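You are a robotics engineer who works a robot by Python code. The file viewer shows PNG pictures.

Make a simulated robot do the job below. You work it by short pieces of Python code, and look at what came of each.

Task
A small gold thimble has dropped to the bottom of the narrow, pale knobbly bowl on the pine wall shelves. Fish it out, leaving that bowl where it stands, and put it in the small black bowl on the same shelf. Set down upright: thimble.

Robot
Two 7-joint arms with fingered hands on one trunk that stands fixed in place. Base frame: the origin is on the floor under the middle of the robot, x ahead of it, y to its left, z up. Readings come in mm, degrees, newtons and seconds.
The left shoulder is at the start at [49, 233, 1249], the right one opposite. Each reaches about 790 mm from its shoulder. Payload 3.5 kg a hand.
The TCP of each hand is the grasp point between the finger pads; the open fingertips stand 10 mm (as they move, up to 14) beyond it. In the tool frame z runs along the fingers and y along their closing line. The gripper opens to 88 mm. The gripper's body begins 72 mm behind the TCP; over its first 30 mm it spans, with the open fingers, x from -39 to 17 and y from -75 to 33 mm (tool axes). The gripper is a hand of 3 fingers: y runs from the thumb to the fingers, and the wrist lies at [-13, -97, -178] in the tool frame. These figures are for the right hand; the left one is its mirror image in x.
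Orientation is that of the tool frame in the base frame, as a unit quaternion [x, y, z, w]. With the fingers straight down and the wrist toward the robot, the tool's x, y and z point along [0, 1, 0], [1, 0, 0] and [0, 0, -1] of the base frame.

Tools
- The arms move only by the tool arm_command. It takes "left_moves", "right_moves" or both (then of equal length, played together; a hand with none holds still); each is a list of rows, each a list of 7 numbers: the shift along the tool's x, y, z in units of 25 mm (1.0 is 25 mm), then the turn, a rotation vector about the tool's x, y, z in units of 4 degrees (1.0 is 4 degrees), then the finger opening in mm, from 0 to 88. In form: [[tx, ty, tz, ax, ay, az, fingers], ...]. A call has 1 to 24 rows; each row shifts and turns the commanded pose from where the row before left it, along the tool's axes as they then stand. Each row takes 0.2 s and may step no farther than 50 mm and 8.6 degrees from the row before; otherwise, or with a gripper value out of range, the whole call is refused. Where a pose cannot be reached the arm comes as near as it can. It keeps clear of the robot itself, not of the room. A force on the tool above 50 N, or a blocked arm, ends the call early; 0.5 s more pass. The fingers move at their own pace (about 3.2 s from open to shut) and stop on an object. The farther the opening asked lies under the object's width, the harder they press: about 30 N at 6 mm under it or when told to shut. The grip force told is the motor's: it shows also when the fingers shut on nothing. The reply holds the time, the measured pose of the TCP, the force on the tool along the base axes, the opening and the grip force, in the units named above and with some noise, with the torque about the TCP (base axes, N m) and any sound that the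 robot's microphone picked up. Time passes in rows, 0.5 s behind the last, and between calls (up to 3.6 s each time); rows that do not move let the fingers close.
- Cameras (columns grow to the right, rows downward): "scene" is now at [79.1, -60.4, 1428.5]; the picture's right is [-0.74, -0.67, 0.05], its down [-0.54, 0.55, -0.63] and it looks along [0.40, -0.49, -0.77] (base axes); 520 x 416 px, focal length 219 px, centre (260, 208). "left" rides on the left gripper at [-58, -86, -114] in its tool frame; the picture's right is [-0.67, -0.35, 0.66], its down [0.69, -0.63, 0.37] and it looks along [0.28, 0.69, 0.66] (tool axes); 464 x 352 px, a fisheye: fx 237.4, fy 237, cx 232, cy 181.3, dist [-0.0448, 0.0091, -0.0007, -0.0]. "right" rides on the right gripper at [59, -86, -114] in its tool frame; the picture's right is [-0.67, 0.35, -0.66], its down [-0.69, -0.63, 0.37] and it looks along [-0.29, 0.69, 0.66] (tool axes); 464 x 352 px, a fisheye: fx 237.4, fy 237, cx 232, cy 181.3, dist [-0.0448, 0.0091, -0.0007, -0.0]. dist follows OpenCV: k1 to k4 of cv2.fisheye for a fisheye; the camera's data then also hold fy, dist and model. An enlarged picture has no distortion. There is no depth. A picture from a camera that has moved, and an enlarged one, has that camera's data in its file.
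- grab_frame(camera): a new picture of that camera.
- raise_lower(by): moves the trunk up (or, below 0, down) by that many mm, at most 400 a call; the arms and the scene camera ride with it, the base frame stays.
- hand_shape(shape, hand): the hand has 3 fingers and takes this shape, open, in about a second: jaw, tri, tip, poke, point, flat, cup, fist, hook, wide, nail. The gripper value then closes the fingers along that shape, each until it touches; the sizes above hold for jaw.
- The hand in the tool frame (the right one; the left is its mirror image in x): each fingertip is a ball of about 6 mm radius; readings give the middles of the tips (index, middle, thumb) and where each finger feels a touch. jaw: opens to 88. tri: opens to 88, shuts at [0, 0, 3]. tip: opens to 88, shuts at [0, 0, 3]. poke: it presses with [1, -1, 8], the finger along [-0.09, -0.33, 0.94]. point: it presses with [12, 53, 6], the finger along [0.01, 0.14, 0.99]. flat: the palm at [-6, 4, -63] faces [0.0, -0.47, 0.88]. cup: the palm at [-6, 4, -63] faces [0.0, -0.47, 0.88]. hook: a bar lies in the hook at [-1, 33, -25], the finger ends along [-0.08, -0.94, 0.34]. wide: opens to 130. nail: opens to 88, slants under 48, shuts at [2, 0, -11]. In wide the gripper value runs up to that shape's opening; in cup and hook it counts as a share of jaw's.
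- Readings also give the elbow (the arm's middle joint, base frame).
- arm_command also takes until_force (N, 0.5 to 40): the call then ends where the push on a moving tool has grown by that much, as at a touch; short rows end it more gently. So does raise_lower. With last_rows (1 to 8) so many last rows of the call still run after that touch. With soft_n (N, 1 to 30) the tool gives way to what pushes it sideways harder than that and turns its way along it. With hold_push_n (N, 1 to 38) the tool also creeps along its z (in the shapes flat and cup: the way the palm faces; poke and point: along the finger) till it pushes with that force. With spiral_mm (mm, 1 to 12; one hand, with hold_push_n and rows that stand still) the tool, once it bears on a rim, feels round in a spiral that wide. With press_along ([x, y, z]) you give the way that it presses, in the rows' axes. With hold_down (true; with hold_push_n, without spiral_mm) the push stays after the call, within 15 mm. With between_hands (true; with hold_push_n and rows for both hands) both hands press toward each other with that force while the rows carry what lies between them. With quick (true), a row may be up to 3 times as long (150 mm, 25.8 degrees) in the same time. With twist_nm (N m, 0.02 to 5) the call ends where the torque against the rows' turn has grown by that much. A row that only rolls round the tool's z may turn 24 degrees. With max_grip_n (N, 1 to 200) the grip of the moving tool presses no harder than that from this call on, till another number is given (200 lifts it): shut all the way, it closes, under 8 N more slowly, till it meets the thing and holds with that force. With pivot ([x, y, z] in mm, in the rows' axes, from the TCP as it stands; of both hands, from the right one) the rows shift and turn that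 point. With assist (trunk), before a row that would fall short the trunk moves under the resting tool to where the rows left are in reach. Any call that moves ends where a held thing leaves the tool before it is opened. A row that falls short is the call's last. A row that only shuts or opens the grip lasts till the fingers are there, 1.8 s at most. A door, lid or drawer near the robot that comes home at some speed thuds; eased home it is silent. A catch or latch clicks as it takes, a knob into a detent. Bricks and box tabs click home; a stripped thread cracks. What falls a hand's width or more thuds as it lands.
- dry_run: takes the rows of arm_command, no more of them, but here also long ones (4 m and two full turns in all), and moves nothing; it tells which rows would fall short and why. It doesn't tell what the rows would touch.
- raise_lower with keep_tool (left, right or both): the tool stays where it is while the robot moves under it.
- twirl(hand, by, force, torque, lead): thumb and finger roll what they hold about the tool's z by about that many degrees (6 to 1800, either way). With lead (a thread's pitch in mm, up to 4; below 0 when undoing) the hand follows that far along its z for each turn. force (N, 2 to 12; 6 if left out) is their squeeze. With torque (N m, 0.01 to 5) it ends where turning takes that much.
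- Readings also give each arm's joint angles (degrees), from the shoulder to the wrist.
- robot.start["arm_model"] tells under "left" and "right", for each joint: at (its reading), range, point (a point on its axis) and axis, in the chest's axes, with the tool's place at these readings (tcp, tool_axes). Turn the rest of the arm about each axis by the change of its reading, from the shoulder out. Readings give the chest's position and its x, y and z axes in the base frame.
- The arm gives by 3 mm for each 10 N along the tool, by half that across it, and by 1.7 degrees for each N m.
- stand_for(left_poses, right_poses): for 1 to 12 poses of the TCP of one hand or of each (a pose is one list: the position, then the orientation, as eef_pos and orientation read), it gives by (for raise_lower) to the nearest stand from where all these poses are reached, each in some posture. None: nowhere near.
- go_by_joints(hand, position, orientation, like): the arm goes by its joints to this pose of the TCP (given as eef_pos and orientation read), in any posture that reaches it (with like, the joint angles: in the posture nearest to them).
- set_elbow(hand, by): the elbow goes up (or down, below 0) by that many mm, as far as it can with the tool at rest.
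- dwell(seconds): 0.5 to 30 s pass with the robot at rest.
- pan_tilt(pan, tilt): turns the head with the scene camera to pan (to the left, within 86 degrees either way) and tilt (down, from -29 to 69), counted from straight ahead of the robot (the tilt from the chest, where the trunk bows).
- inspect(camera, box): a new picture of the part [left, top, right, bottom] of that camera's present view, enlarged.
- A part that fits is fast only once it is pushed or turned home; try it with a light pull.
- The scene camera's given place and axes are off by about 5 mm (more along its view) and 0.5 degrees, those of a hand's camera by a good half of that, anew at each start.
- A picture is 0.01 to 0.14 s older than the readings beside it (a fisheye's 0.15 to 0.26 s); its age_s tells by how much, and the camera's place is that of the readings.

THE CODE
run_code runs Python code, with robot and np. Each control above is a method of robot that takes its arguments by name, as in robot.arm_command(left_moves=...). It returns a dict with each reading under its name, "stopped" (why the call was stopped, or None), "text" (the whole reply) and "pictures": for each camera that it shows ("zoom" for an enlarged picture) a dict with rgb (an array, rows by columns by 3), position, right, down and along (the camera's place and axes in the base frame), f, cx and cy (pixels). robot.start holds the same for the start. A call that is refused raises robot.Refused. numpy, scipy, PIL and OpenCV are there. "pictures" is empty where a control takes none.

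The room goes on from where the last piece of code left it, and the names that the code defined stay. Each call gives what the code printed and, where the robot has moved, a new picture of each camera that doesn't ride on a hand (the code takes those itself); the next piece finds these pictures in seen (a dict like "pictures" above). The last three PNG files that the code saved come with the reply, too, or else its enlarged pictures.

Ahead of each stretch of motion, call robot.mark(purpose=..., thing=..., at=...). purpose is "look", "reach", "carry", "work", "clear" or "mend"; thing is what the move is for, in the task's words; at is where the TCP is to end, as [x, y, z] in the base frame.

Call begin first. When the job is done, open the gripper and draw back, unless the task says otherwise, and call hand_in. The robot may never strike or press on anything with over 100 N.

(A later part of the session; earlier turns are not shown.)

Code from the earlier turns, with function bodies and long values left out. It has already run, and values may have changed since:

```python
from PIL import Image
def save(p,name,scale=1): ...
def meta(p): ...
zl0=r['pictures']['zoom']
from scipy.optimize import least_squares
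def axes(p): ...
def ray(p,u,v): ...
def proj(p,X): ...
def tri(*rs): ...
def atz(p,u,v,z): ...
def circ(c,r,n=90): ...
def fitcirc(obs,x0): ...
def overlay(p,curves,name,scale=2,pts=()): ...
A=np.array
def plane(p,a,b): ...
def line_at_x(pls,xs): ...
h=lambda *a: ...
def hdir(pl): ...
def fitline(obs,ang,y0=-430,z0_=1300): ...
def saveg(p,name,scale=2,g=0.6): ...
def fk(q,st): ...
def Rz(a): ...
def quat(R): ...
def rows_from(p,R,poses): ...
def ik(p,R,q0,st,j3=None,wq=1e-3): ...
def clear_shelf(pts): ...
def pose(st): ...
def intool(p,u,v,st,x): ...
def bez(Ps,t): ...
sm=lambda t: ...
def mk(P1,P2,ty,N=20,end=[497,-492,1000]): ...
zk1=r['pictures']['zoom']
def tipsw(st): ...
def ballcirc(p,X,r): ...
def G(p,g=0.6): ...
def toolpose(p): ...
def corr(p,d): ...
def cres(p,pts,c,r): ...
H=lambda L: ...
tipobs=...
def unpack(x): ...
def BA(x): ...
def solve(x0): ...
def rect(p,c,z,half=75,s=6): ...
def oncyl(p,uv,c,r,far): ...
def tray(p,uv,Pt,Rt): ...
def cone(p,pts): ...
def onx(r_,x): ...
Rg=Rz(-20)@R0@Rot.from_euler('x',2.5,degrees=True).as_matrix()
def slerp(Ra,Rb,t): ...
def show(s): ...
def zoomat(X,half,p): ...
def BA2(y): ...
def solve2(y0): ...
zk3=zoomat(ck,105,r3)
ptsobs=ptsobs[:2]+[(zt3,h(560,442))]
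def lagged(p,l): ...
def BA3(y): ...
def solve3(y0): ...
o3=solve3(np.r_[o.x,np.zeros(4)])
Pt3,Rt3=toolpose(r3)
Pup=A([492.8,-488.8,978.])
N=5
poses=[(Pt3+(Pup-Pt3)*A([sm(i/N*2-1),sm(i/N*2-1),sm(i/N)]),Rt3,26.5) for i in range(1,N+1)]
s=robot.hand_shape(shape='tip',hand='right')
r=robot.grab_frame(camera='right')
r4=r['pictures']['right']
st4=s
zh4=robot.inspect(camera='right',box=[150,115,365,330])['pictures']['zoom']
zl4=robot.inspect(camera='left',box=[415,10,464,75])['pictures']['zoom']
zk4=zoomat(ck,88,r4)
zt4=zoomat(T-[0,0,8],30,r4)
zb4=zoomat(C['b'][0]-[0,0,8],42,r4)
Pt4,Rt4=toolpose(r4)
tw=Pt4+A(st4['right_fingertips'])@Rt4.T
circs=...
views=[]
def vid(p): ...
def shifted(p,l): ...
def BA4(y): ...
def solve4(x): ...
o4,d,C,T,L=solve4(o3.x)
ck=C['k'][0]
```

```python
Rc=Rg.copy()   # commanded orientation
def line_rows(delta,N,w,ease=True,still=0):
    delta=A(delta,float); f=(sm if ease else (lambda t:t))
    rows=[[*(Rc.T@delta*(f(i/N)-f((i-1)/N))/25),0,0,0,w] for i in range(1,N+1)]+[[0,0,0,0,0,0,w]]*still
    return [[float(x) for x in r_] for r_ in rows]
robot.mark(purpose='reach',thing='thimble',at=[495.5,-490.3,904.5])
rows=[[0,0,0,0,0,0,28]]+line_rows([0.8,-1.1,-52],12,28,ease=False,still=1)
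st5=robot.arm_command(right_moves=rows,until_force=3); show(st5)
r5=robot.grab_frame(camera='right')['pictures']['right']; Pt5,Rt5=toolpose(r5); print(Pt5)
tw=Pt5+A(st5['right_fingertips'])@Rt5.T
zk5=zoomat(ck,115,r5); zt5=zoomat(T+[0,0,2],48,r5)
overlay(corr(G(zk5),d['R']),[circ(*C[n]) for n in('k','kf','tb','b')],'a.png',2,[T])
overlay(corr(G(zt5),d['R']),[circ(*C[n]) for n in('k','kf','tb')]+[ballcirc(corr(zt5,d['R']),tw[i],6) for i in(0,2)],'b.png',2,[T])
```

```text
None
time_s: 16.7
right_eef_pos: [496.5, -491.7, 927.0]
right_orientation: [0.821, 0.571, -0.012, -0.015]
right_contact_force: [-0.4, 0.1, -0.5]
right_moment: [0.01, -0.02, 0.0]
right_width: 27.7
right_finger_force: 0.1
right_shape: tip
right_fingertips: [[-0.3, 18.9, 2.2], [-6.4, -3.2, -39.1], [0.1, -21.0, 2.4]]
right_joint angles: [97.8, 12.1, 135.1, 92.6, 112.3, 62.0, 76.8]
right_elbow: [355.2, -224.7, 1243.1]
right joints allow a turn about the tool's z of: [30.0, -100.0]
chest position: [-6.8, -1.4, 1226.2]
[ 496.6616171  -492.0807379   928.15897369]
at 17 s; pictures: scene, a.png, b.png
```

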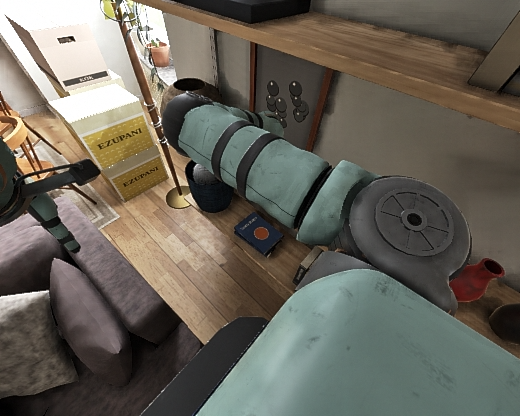

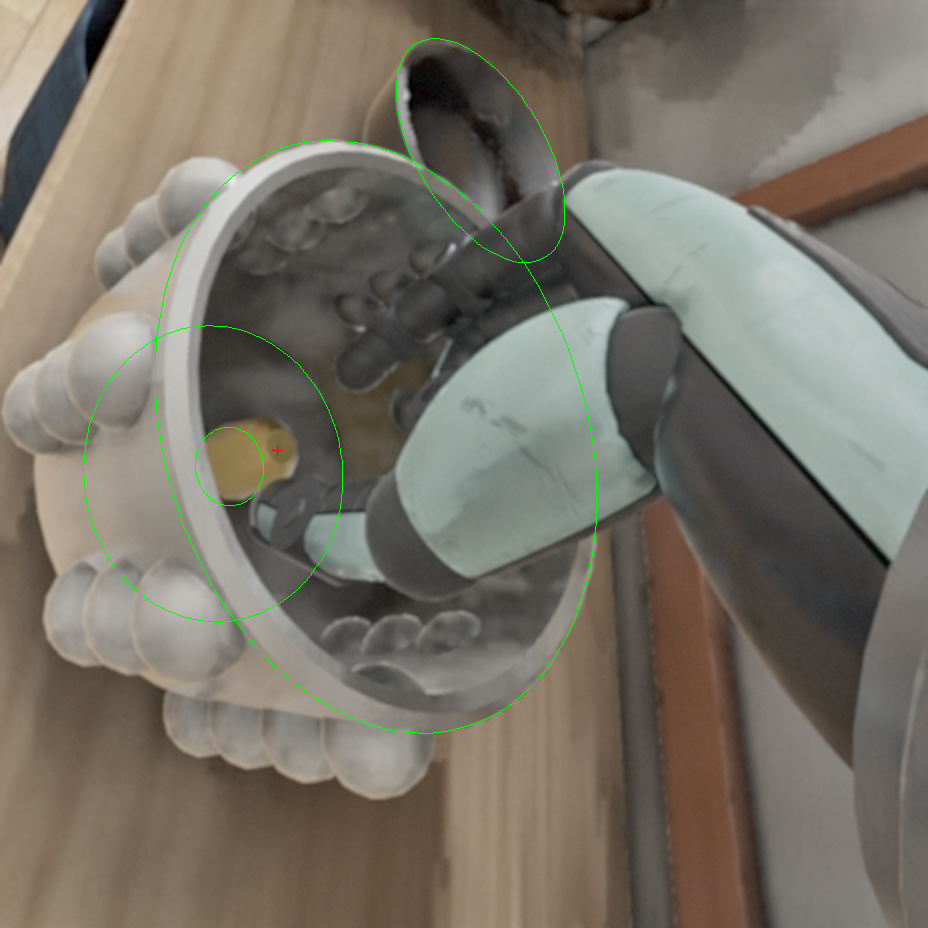

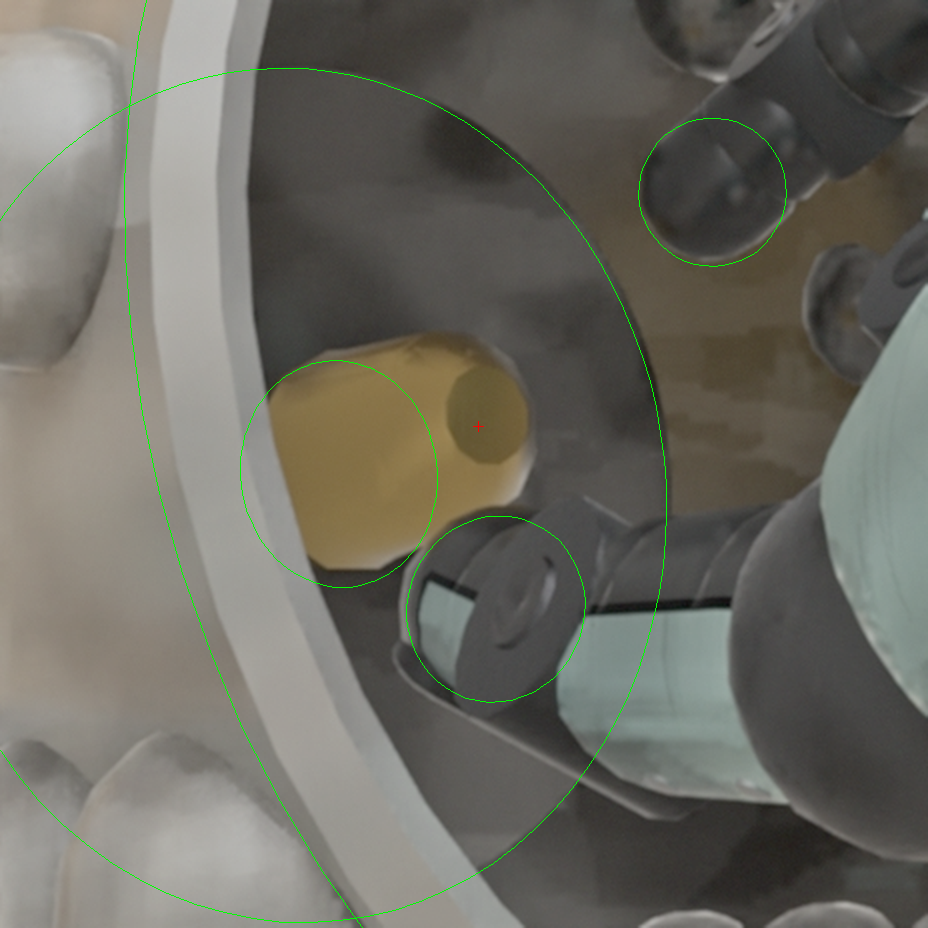

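```python
circs+=[('R',zk5,H([(163,370),(172,280),(203,210),(245,165),(330,141),(390,151),(450,189),(570,640),(520,700),(440,730),(370,716),(300,675),(240,610)]),'k'),
 ('R',zt5,H([(164,40),(150,175),(154,320),(177,470),(220,625),(280,775),(360,915)]),'k'),
 ('R',zt5,H([(280,66),(400,86),(500,143),(590,243),(645,360),(667,490),(480,872)]),'kf'),
 ('R',zt5,H([(328,351),(283,378),(333,570),(384,569)]),'tb')]
ptsobs.append((zt5,h(487,415)))
tipobs+=[(zt5,st5,0,h(715,191)),(zt5,st5,2,h(493,603))]
o4,d,C,T,L=solve4(o4.x); ck=C['k'][0]
for p in (zk1,zk3,zk4,zk5):
    P,R=toolpose(shifted(p,L[vid(p)])); print('tool',P.round(1),'thimble-tool',(T-P).round(1))
```

```text
rms 0.7030178697735247
[(1117.1, [1.1, -1.3, -2.4]), (1343.2, [-0.8, -1.0, -0.1]), (1060.8, [0.8, 0.5, 1.0]), (1095.9, [0.2, 0.4, -1.1]), (1045.3, [-0.3, 0.5, 0.3])]
R [ 2.49 -1.76  1.48  0.13 -0.15  0.24]
L [ 0.11 -1.16 -5.22  0.1   0.26 -0.06]
S [-0.22  1.25  0.67 -0.07 -0.01  0.08]
k [ 495.  -489.6  959.8] 51.3
kf [ 495.  -489.6  889.6] 35.8
b [ 611.7 -539.3  927. ] 41.4
bf [ 611.7 -539.3  893.8] 16.4
tb [ 494.7 -490.   889.6] 9.5
top [ 494.7 -490.   910.9]
tool [ 494.2 -491.1 1000.2] thimble-tool [  0.5   1.1 -89.2]
tool [ 493.8 -486.9  944.8] thimble-tool [  0.9  -3.1 -33.9]
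tool [ 494.7 -490.1  977.6] thimble-tool [ -0.    0.1 -66.7]
tool [ 496.4 -491.5  928.5] thimble-tool [ -1.7   1.5 -17.5]
at 17 s; pictures: none, as the robot has not moved
```

```python
robot.mark(purpose='reach',thing='thimble',at=[495.6,-490.3,903])
st6=robot.arm_command(right_moves=line_rows([-0.8,1.3,-25],7,28,ease=False,still=1),until_force=3); show(st6)
r6=robot.grab_frame(camera='right')['pictures']['right']; Pt6,Rt6=toolpose(r6); print(Pt6)
tw=Pt6+A(st6['right_fingertips'])@Rt6.T
zk6=zoomat(ck,125,r6); zt6=zoomat(T+[0,0,-4],48,r6)
overlay(corr(G(zk6),d['R']),[circ(*C[n]) for n in('k','kf','tb','b')],'a.png',2,[T])
overlay(corr(G(zt6),d['R']),[circ(*C[n]) for n in('k','kf','tb')]+[ballcirc(corr(zt6,d['R']),tw[i],6) for i in(0,2)],'b.png',2,[T])
```

```text
None
time_s: 18.7
right_eef_pos: [494.4, -491.0, 901.6]
right_orientation: [0.821, 0.571, -0.012, -0.015]
right_contact_force: [0.9, 0.3, 0.4]
right_moment: [-0.04, -0.01, -0.03]
right_width: 27.7
right_finger_force: 0.0
right_shape: tip
right_fingertips: [[-0.3, 18.9, 2.2], [-6.4, -3.2, -39.1], [0.1, -21.0, 2.4]]
right_joint angles: [94.4, 11.5, 135.9, 90.7, 116.0, 61.1, 76.1]
right_elbow: [350.6, -221.8, 1223.2]
right joints allow a turn about the tool's z of: [30.0, -100.0]
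chest position: [-6.8, -1.4, 1226.2]
[ 496.12785167 -490.67692882  901.16448989]
at 19 s; pictures: scene, a.png, b.png
```

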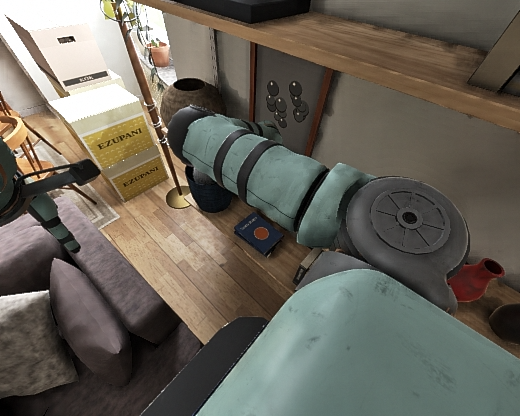

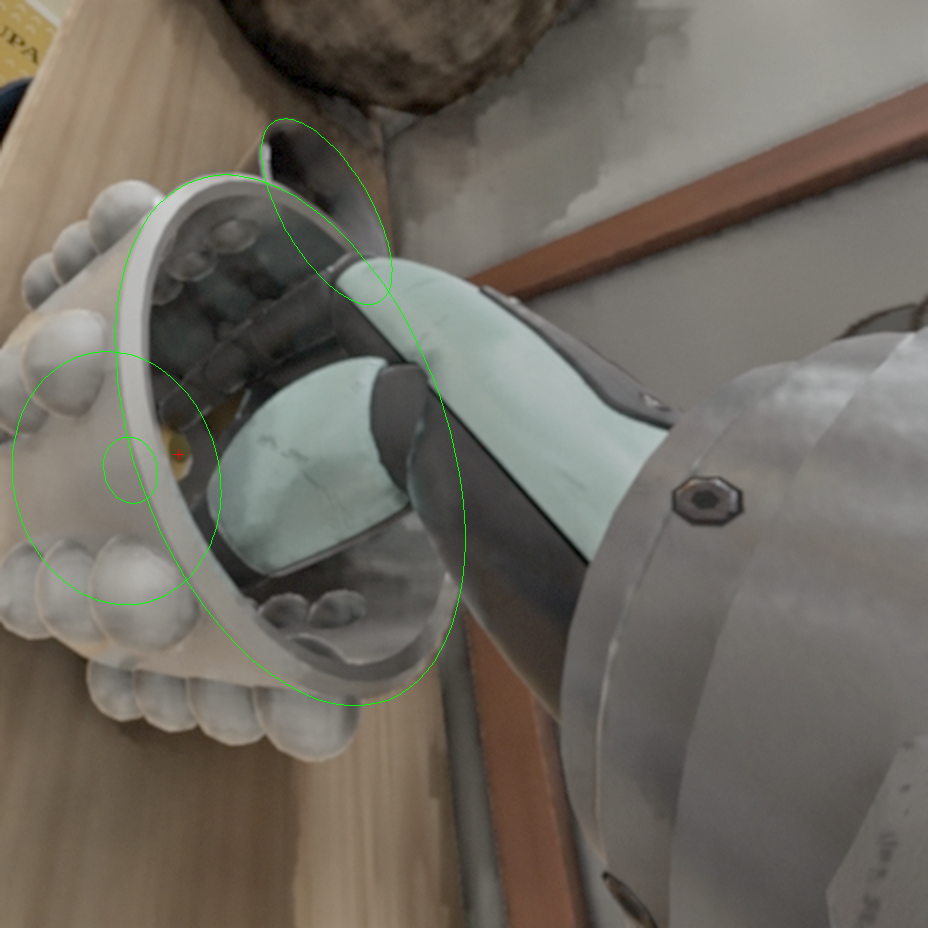

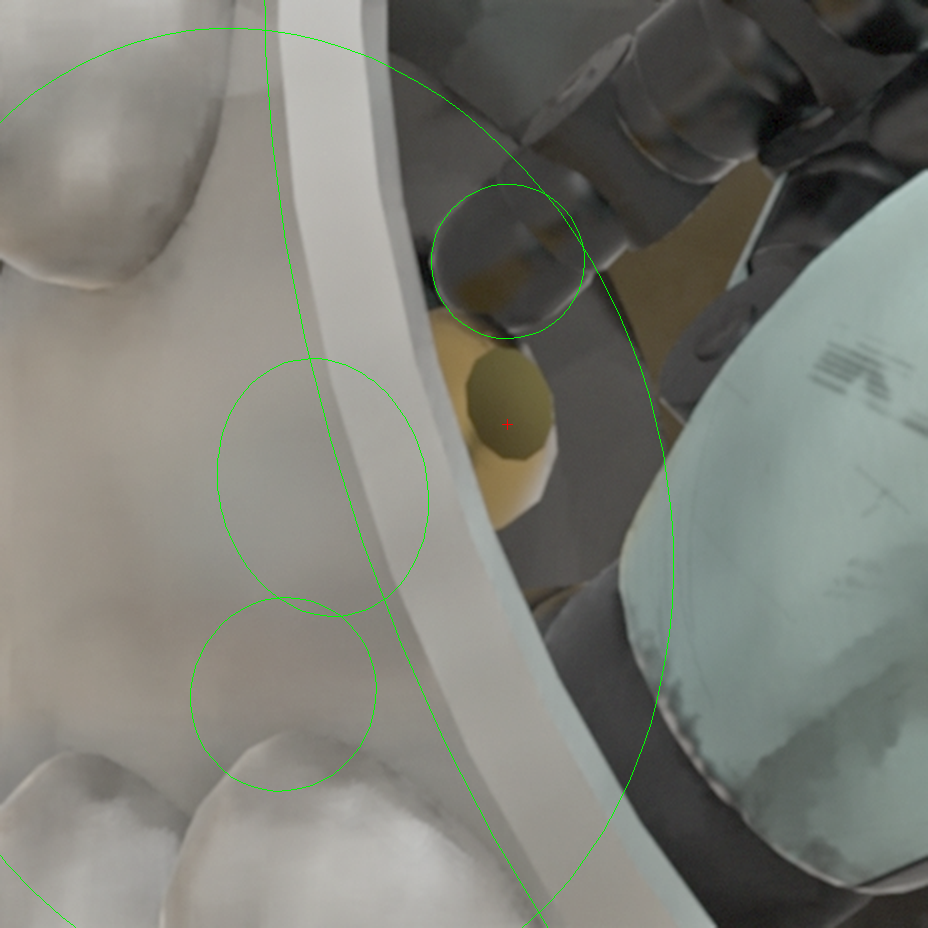

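```python
circs+=[('R',zk6,H([(119,340),(128,270),(160,205),(190,181),(230,173),(275,184),(330,218),(462,590),(440,655),(400,692),(350,698),(300,683),(240,640)]),'k'),
 ('R',zt6,H([(278,30),(292,185),(325,350),(383,530),(450,695),(550,880)]),'k'),
 ('R',zt6,H([(400,55),(500,130),(610,275),(655,390)]),'kf')]
ptsobs.append((zt6,h(510,404)))
o4,d,C,T,L=solve4(o4.x); ck=C['k'][0]
P,R=toolpose(shifted(zk6,L[vid(zk6)])); print('tool',P.round(1),'top in tool',(R.T@(T-P)).round(1),'base in tool',(R.T@(C['tb'][0]-P)).round(1))
```

```text
rms 0.7035895714696805
[(1117.1, [1.3, -1.4, -2.4]), (1343.2, [-0.6, -1.1, 0.1]), (1060.8, [1.0, 0.4, 1.0]), (1095.9, [0.4, 0.4, -1.0]), (1045.3, [-0.1, 0.5, 0.4]), (1018.3, [-0.7, 0.2, -0.3])]
R [ 2.53 -1.75  1.5   0.13 -0.16  0.25]
L [ 0.09 -1.28 -5.24  0.09  0.26 -0.06]
S [-0.24  1.14  0.74 -0.06 -0.01  0.08]
k [ 495.1 -489.7  959.9] 51.2
kf [ 495.1 -489.7  889.6] 35.8
b [ 611.8 -539.3  927. ] 41.4
bf [ 611.8 -539.3  893.8] 16.4
tb [ 494.9 -490.   889.6] 9.5
top [ 494.9 -490.   910.9]
tool [ 495.5 -490.5  900.9] top in tool [  0.2  -1.  -10. ] base in tool [ 0.3 -0.2 11.3]
at 19 s; pictures: none, as the robot has not moved
```

```python
robot.mark(purpose='reach',thing='thimble',at=[494.6,-490.8,903.5])
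st7=robot.arm_command(right_moves=line_rows([0,0,2],1,28)+[[0,0,0,0,0,0,0]],max_grip_n=6); show(st7)
r7=robot.grab_frame(camera='right')['pictures']['right']; Pt7,Rt7=toolpose(r7); print(Pt7)
tw=Pt7+A(st7['right_fingertips'])@Rt7.T
zt7=zoomat(T+[0,0,-4],48,r7)
overlay(corr(G(zt7),d['R']),[circ(*C[n]) for n in('k','kf','tb')]+[ballcirc(corr(zt7,d['R']),tw[i],6) for i in(0,2)],'b.png',2,[T])
```

```text
None
time_s: 20.1
right_eef_pos: [494.0, -490.4, 902.5]
right_orientation: [0.821, 0.571, -0.012, -0.015]
right_contact_force: [-0.8, -0.3, 0.8]
right_moment: [0.03, -0.02, 0.0]
right_width: 11.7
right_finger_force: 5.9
right_shape: tip
right_fingertips: [[-0.2, 12.4, 2.9], [-7.1, -3.1, -42.6], [-0.7, -12.6, 2.9]]
right_touch: [[0.8, 9.4, 3.5], -, [1.2, -8.5, 3.0]]
right_joint angles: [94.6, 11.5, 135.8, 91.0, 115.8, 61.3, 76.0]
right_elbow: [352.0, -224.2, 1226.4]
right joints allow a turn about the tool's z of: [30.0, -100.0]
chest position: [-6.8, -1.5, 1226.2]
[ 494.98970546 -490.39313576  902.20956319]
at 20 s; pictures: scene, b.png
```

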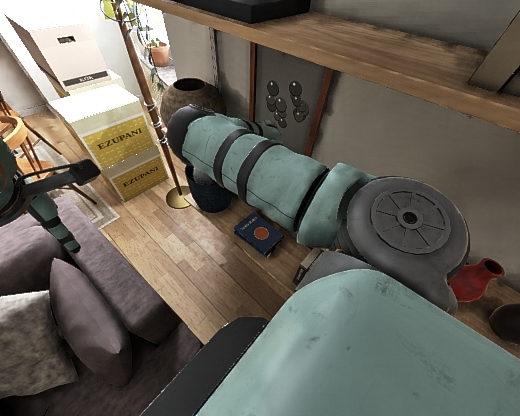

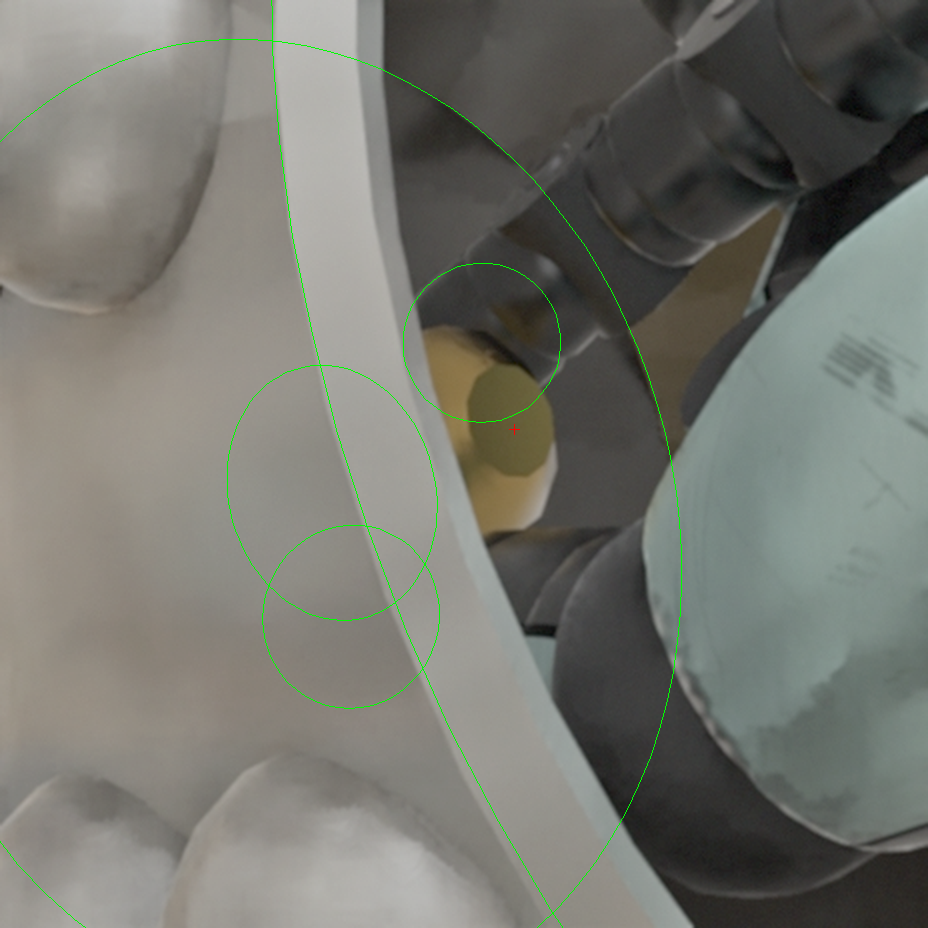

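```python
Ps=A([495.0,-490.2,902.6]); cb=C['b'][0]
Ph=A([cb[0]+0.2,cb[1],940.])
def carry(dyaw):
    pts=[Ps+[0,0,z] for z in np.linspace(0,55,60)]
    pts+=[bez([Ps+[0,0,55],Ps+[0,0,112],np.r_[Ph[:2],1012],Ph],t) for t in np.linspace(0,1,200)[1:]]
    pts=A(pts); s=np.r_[0,np.cumsum(np.linalg.norm(np.diff(pts,axis=0),axis=1))]
    N=22; poses=[]
    for i in range(1,N+1):
        u=sm(i/N)*s[-1]; p=A([np.interp(u,s,pts[:,k]) for k in range(3)])
        poses.append((p,Rz(dyaw*sm((u-70)/(s[-1]-90)))@Rc,0))
    return poses
for dy in (0,-8):
    poses=carry(dy); rows=rows_from(Ps,Rc,poses+[(Ph-[0,0,37],poses[-1][1],0)])
    print(dy,robot.dry_run(right_moves=rows)['text'])
    q,e=ik(Ph-[0,0,35],poses[-1][1],A(st7['right_joint angles']),st7,130); print(q.round(),e)
print([(round(np.hypot(*(p-ck)[:2])),round(p[2])) for p,_,_ in poses])
```

```text
0 every row is in reach
right fingertips at the last pose, as now bent (base frame): [[624.0, -544.0, 900.0], [609.0, -546.0, 947.0], [600.0, -535.0, 901.0]]
[ 81.  27. 130.  39.  93.  50. 120.] 0.00012768927389628397
-8 every row is in reach
right fingertips at the last pose, as now bent (base frame): [[623.0, -546.0, 900.0], [608.0, -546.0, 947.0], [601.0, -534.0, 901.0]]
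[ 82.  25. 130.  42.  89.  45. 132.] 0.00013775754860113958
[(1, 904), (1, 908), (1, 914), (1, 923), (1, 933), (1, 945), (1, 958), (3, 972), (13, 984), (26, 992), (41, 996), (57, 997), (73, 996), (87, 992), (100, 986), (111, 978), (118, 969), (123, 960), (126, 952), (127, 945), (127, 941), (127, 940)]
at 20 s; pictures: scene
```

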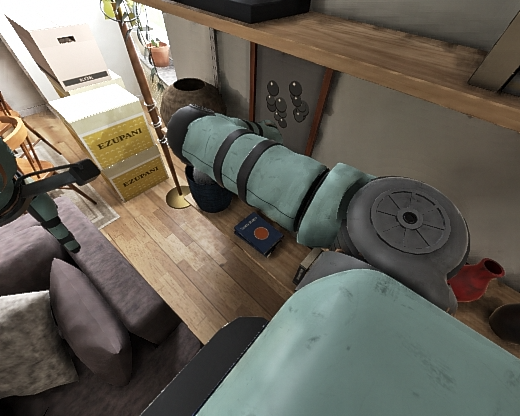

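```python
poses=carry(0)
robot.mark(purpose='carry',thing='thimble',at=[612,-539.3,906.5])
st8=robot.arm_command(right_moves=rows_from(Ps,Rc,poses)+[[0,0,0,0,0,0,0]]); show(st8)
r8=robot.grab_frame(camera='right')['pictures']['right']; Pt8,Rt8=toolpose(r8); print(Pt8)
tw=Pt8+A(st8['right_fingertips'])@Rt8.T
Tt=Rt7.T@(T-A([494.9,-490.3,902.3]))
T8=Pt8+Rt8@Tt
zb8=zoomat(cb,88,r8); zt8=zoomat(Pt8,40,r8)
saveg(r8,'c.png',2,0.8)
overlay(corr(G(zb8),d['R']),[circ(*C[n]) for n in('k','b','bf')],'a.png',2,[C['bf'][0]])
overlay(corr(G(zt8),d['R']),[circ(T8-[0,0,21.3],9.5),circ(T8,3.9)],'b.png',2,[T8])
```

```text
None
time_s: 25.4
right_eef_pos: [612.5, -538.4, 941.3]
right_orientation: [0.821, 0.571, -0.012, -0.015]
right_contact_force: [0.1, 0.5, -0.4]
right_moment: [-0.02, 0.0, 0.0]
right_width: 10.9
right_finger_force: 6.3
right_shape: tip
right_fingertips: [[-0.2, 12.4, 2.9], [-6.2, -2.3, -48.6], [-0.7, -12.6, 2.9]]
right_touch: [[0.6, 9.2, 4.1], -, [0.8, -8.3, 3.3]]
right_joint angles: [84.3, 24.2, 123.0, 46.9, 96.4, 55.9, 116.7]
right_elbow: [338.9, -309.8, 1199.5]
right joints allow a turn about the tool's z of: [30.0, -20.0]
chest position: [-6.4, -2.1, 1226.8]
[ 611.65339625 -538.49178142  939.39593132]
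at 25 s; pictures: scene, c.png, a.png, b.png
```

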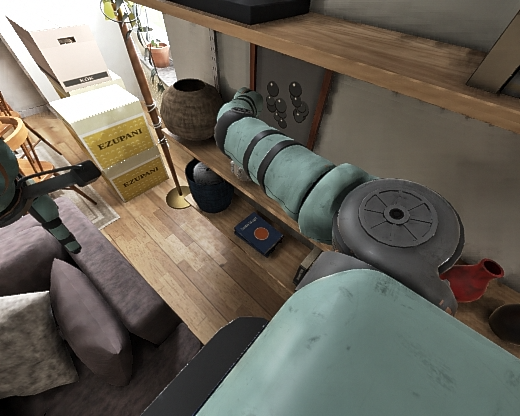

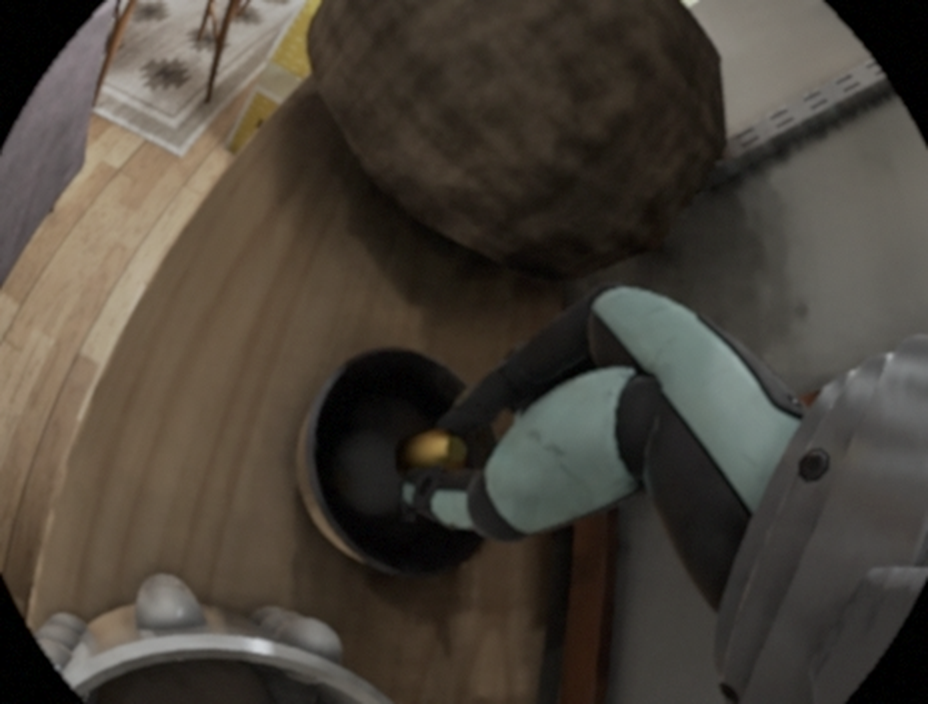

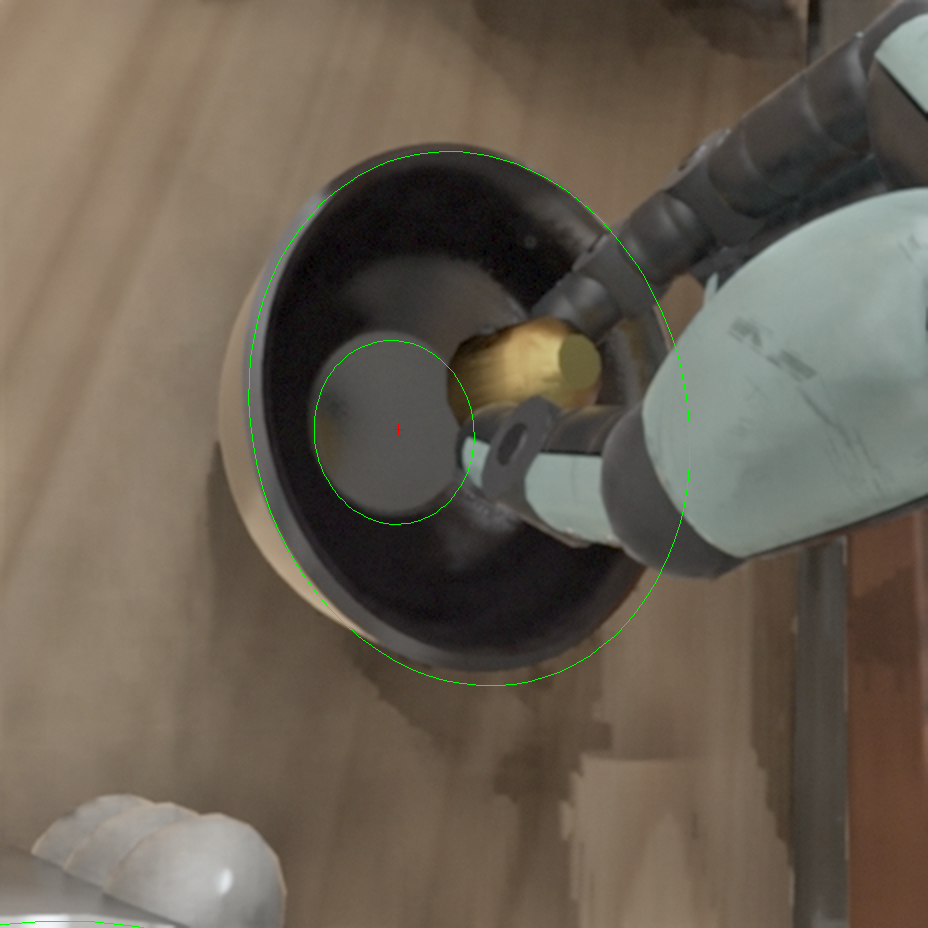

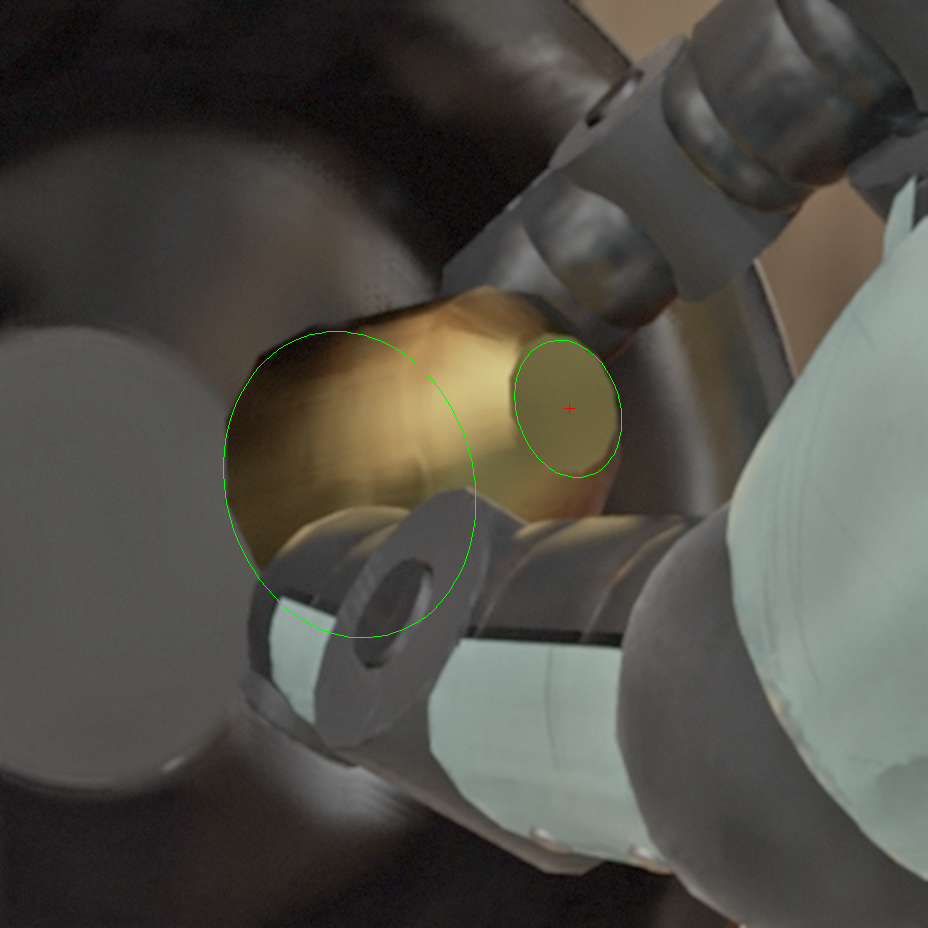

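```python
circs+=[('R',zb8,H([(246,385),(262,285),(315,198),(380,153),(440,142),(510,158),(570,196),(660,315),(600,622),(550,658),(480,672),(410,655),(350,612),(290,532),(258,460)]),'b'),
 ('R',zb8,H([(310,420),(328,360),(385,331),(440,355),(450,487),(392,516),(335,487)]),'bf'),
 ('R',zt8,H([(0,333),(70,323),(160,350),(215,400),(200,748),(90,790),(0,768)]),'bf')]
o4,d,C,T,L=solve4(o4.x); ck=C['k'][0]; cb=C['b'][0]
P,R=toolpose(shifted(zb8,L[vid(zb8)])); base=P+R@Tt-[0,0,21.3]; print('tool',P.round(1),'base',base.round(1),'to go',(C['bf'][0]-base).round(1))
```

```text
rms 0.7083789240785833
[(1117.1, [1.6, -1.2, -2.4]), (1343.2, [-0.7, -1.1, 0.2]), (1060.8, [1.2, 0.5, 0.6]), (1095.9, [0.7, 0.5, -1.2]), (1045.3, [0.1, 0.6, 0.0]), (1018.3, [-0.4, 0.4, -0.7]), (1056.7, [-1.0, -0.6, 1.2])]
R [ 2.6  -1.71  1.49  0.14 -0.2   0.22]
L [-0.04 -1.18 -4.85  0.06  0.23 -0.07]
S [-0.23  1.36  0.35 -0.07 -0.03  0.06]
k [ 495.5 -489.8  959.2] 51.4
kf [ 495.5 -489.8  888.7] 35.9
b [ 613.2 -539.9  925.7] 41.5
bf [ 613.2 -539.9  892.1] 16.6
tb [ 495.4 -490.2  888.7] 9.6
top [ 495.4 -490.2  910.1]
tool [ 610.7 -539.   940.6] base [ 610.8 -538.7  928. ] to go [  2.4  -1.2 -35.9]
at 25 s; pictures: none, as the robot has not moved
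```

```python
robot.mark(purpose='carry',thing='thimble',at=[614.5,-539.8,905])
rows=line_rows([2.3,-1.2,-30],6,0,ease=False)+line_rows([0,0,-2.5],1,0)+line_rows([0,0,-8],10,0,ease=False)
st9=robot.arm_command(right_moves=rows,until_force=2); show(st9)
r9=robot.grab_frame(camera='right')['pictures']['right']; Pt9,Rt9=toolpose(r9); print(Pt9)
T9=Pt9+Rt9@Tt
zb9=zoomat(cb,100,r9); zt9=zoomat(Pt9,40,r9)
overlay(corr(G(zb9),d['R']),[circ(*C[n]) for n in('b','bf')],'a.png',2,[C['bf'][0]])
overlay(corr(G(zt9),d['R']),[circ(T9-[0,0,21.3],9.5),circ(T9,3.9)],'b.png',2,[T9])
```

```text
stopped in row 14 (right hand): the force on the tool changed by as much as was asked; the commanded pose now lies on the row's line, as far along as the tool got
time_s: 28.7
right_eef_pos: [614.6, -541.2, 904.1]
right_orientation: [0.821, 0.571, -0.012, -0.015]
right_contact_force: [0.7, 0.0, 2.2]
right_moment: [-0.02, -0.02, 0.01]
right_width: 10.4
right_finger_force: 6.2
right_shape: tip
right_fingertips: [[0.0, 12.8, 3.9], [-6.2, -2.3, -48.6], [-0.5, -12.6, 4.1]]
right_touch: [[-0.8, 9.7, 4.9], -, [0.9, -7.3, 2.8]]
right_joint angles: [78.8, 25.9, 123.3, 39.1, 98.2, 51.8, 121.3]
right_elbow: [330.8, -322.7, 1175.0]
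right joints allow a turn about the tool's z of: [20.0, -20.0]
chest position: [-6.7, -1.9, 1226.8]
stopped in row 14 (right hand): the force on the tool changed by as much as was asked; the commanded pose now lies on the row's line, as far along as the tool got
[ 613.67581163 -539.67471164  905.58977542]
at 29 s; pictures: scene, a.png, b.png
```

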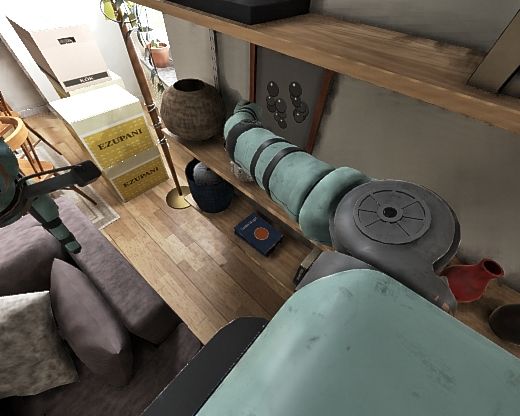

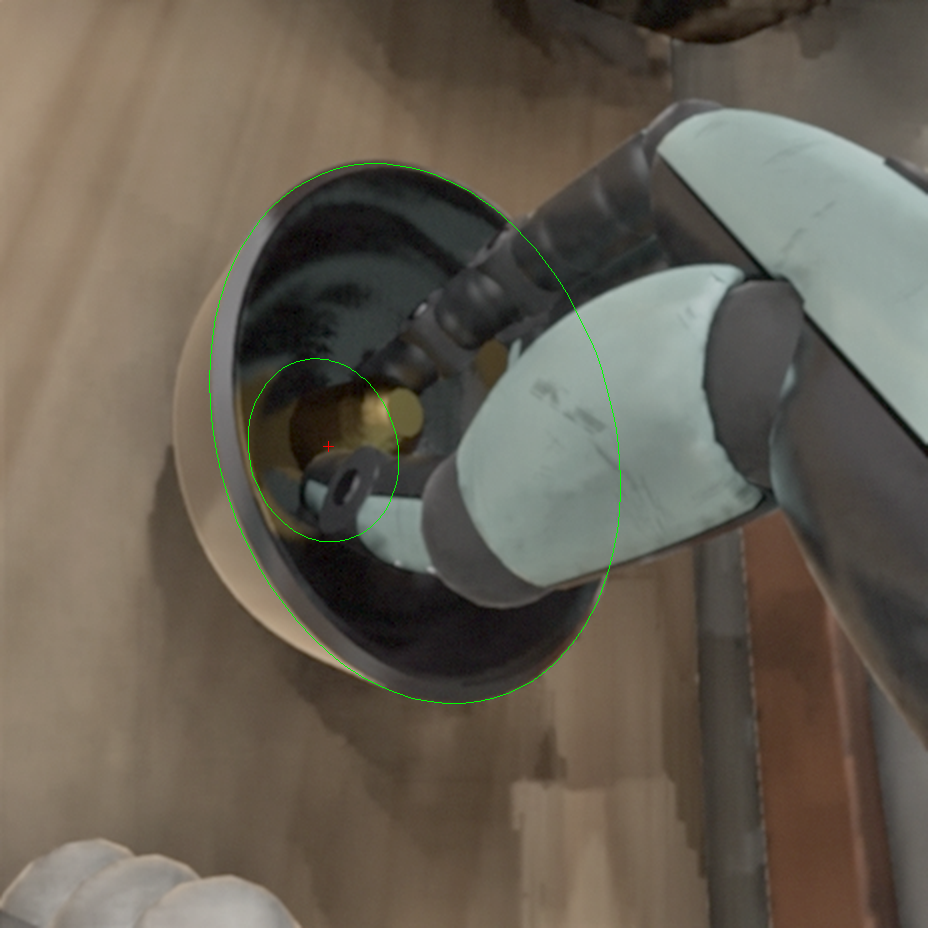

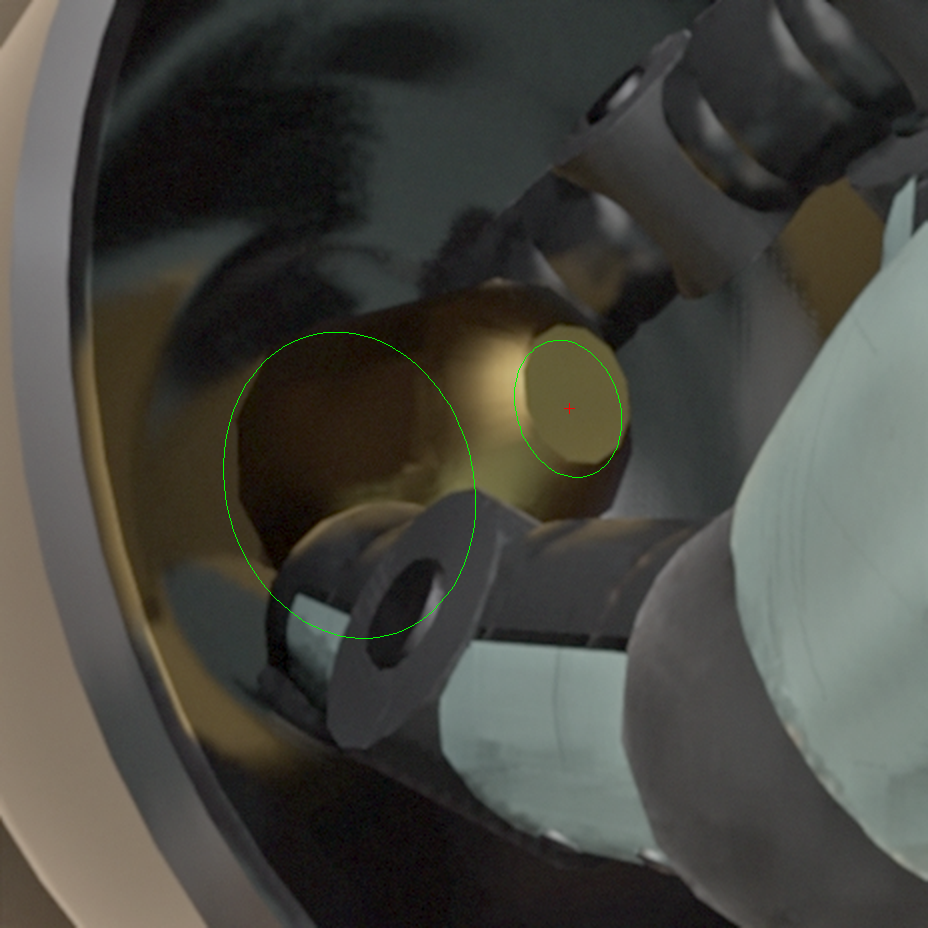

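```python
Pe=A([555,-455,1030.]); Ps=A([614,-540.3,905.])
robot.mark(purpose='clear',thing='thimble',at=Pe.tolist())
s=robot.arm_command(right_moves=[[0,0,0,0,0,0,24]]); show(s)
pts=[Ps+[0,0,z] for z in np.linspace(0,30,40)]+[bez([Ps+[0,0,30],Ps+[0,0,100],Pe],t) for t in np.linspace(0,1,200)[1:]]
pts=A(pts); sl=np.r_[0,np.cumsum(np.linalg.norm(np.diff(pts,axis=0),axis=1))]
N=16; poses=[(A([np.interp(sm(i/N)*sl[-1],sl,pts[:,k]) for k in range(3)]),Rc,24) for i in range(1,N+1)]
poses=[(p,R,24 if p[2]<960 else 60) for p,R,w in poses]
rows=rows_from(Ps,Rc,poses); dr=robot.dry_run(right_moves=rows)['text']; print(dr)
q=A(s['right_joint angles']); q,e=ik(Pe,Rc,q,s,135); cl=clear_shelf(fk(q,s)[2]); print('shelf clearance',cl)
if s['right_width']>21 and s['right_finger_force']<1 and dr.startswith('every') and cl>70:
    st10=robot.arm_command(right_moves=rows); show(st10)
r10=robot.grab_frame(camera='right')['pictures']['right']; saveg(r10,'a.png',2,0.8)
zb10=zoomat(cb-[0,0,10],48,r10); saveg(zb10,'b.png')
```

```text
None
time_s: 30.2
right_eef_pos: [614.7, -541.3, 903.7]
right_orientation: [0.821, 0.571, -0.012, -0.015]
right_contact_force: [-0.3, 0.3, -0.5]
right_mean force: [0.1, -0.17, 0.66]
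right_moment: [0.0, -0.04, 0.0]
right_width: 25.6
right_finger_force: 0.1
right_shape: tip
right_fingertips: [[0.0, 18.1, 3.0], [-7.6, -2.8, -42.1], [0.1, -18.8, 2.5]]
right_joint angles: [78.8, 25.9, 123.3, 39.1, 98.2, 51.8, 121.3]
right_elbow: [330.8, -322.6, 1171.2]
right joints allow a turn about the tool's z of: [20.0, -20.0]
chest position: [-6.4, -2.2, 1226.8]
every row is in reach
right fingertips at the last pose, as now bent (base frame): [[572.0, -461.0, 1025.0], [552.0, -461.0, 1071.0], [538.0, -449.0, 1027.0]]
shelf clearance 77.64216581836499
None
time_s: 34.3
right_eef_pos: [555.7, -455.6, 1028.0]
right_orientation: [0.821, 0.571, -0.012, -0.015]
right_contact_force: [-0.3, -0.9, 0.5]
right_moment: [0.05, -0.02, 0.01]
right_width: 61.7
right_finger_force: 0.0
right_shape: tip
right_fingertips: [[0.2, 34.6, 3.8], [-7.4, -2.8, -40.0], [-0.1, -36.9, 2.3]]
right_joint angles: [104.7, 5.7, 123.4, 88.1, 96.4, 66.3, 98.0]
right_elbow: [346.8, -181.8, 1275.5]
right joints allow a turn about the tool's z of: [40.0, -90.0]
chest position: [-6.8, -1.4, 1228.3]
at 34 s; pictures: scene, a.png, b.png
```

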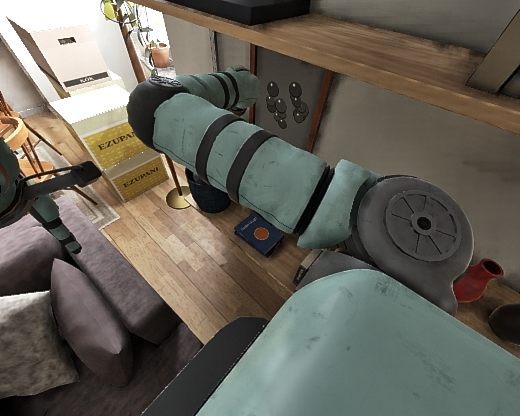

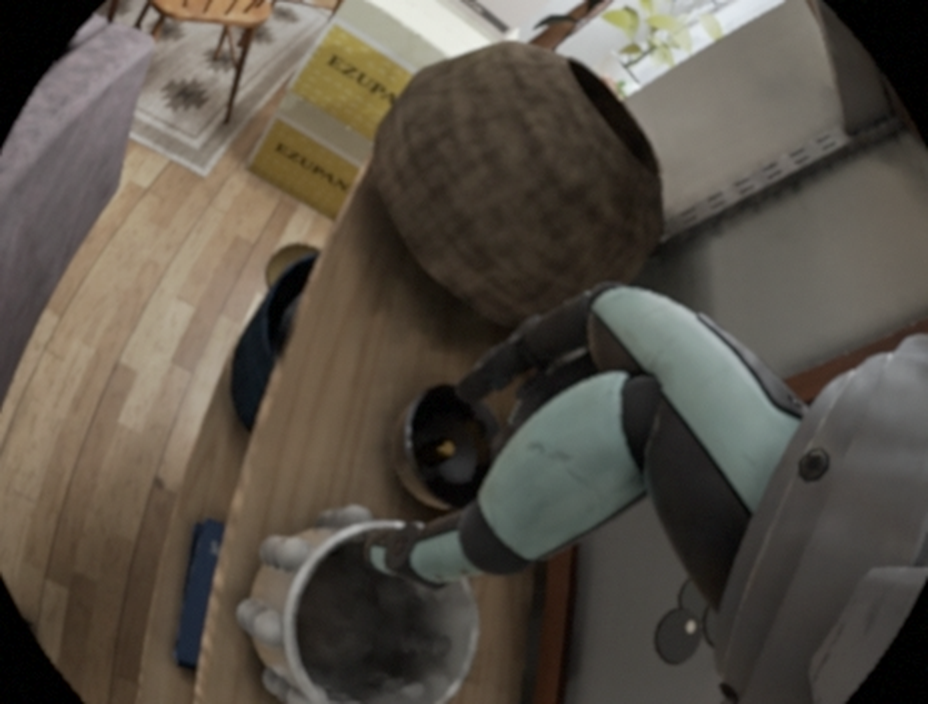

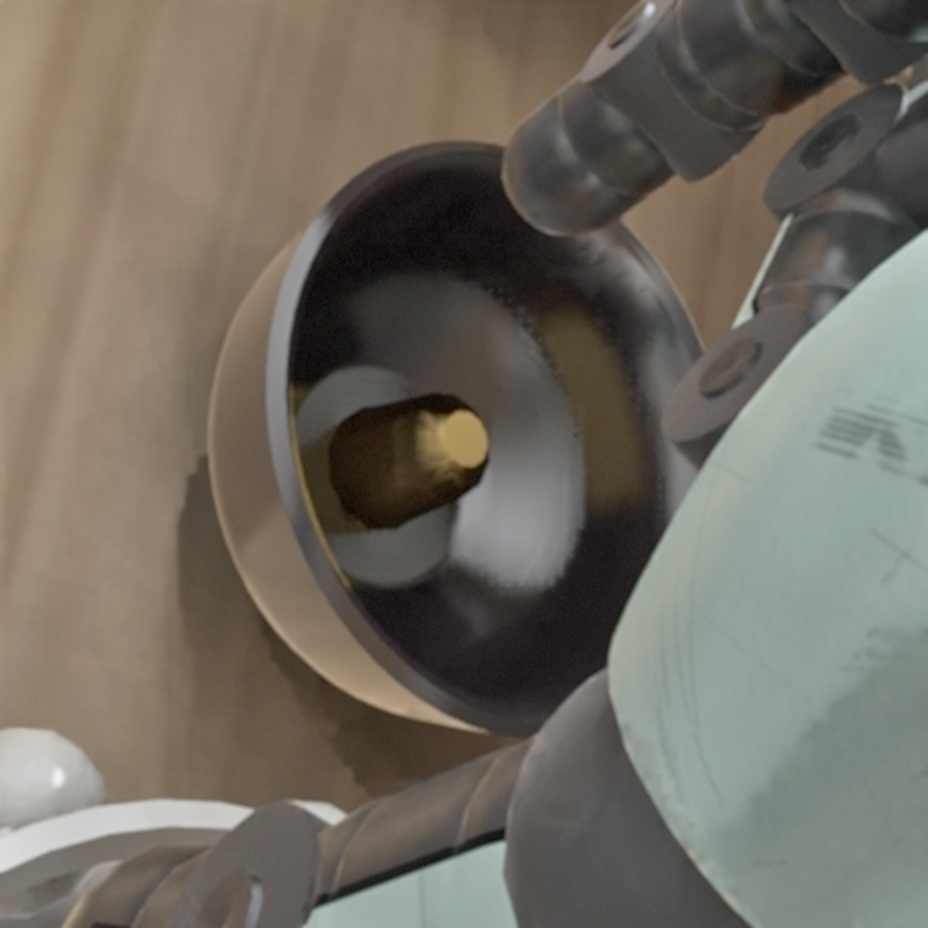

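```python
pz=corr(G(zb10),d['R']); Tn=atz(pz,*h(464,438),C['bf'][0][2]+21.3); print(Tn)
overlay(pz,[circ(Tn-[0,0,21.3],9.5),circ(Tn,3.9),circ(*C['b'])],'a.png')
zl10=robot.inspect(camera='left',box=[384,0,464,80])['pictures']['zoom']
Image.fromarray(np.hstack([zl0['rgb'],zl10['rgb']]).astype(np.uint8)).resize((1392,696)).save('b.png')
overlay(corr(G(r10,0.8),d['R']),[circ(*C['k']),circ(*C['b'])],'c.png')
```

```text
[ 614.19229299 -539.29252924  913.35529621]
at 34 s; pictures: a.png, b.png, c.png
```

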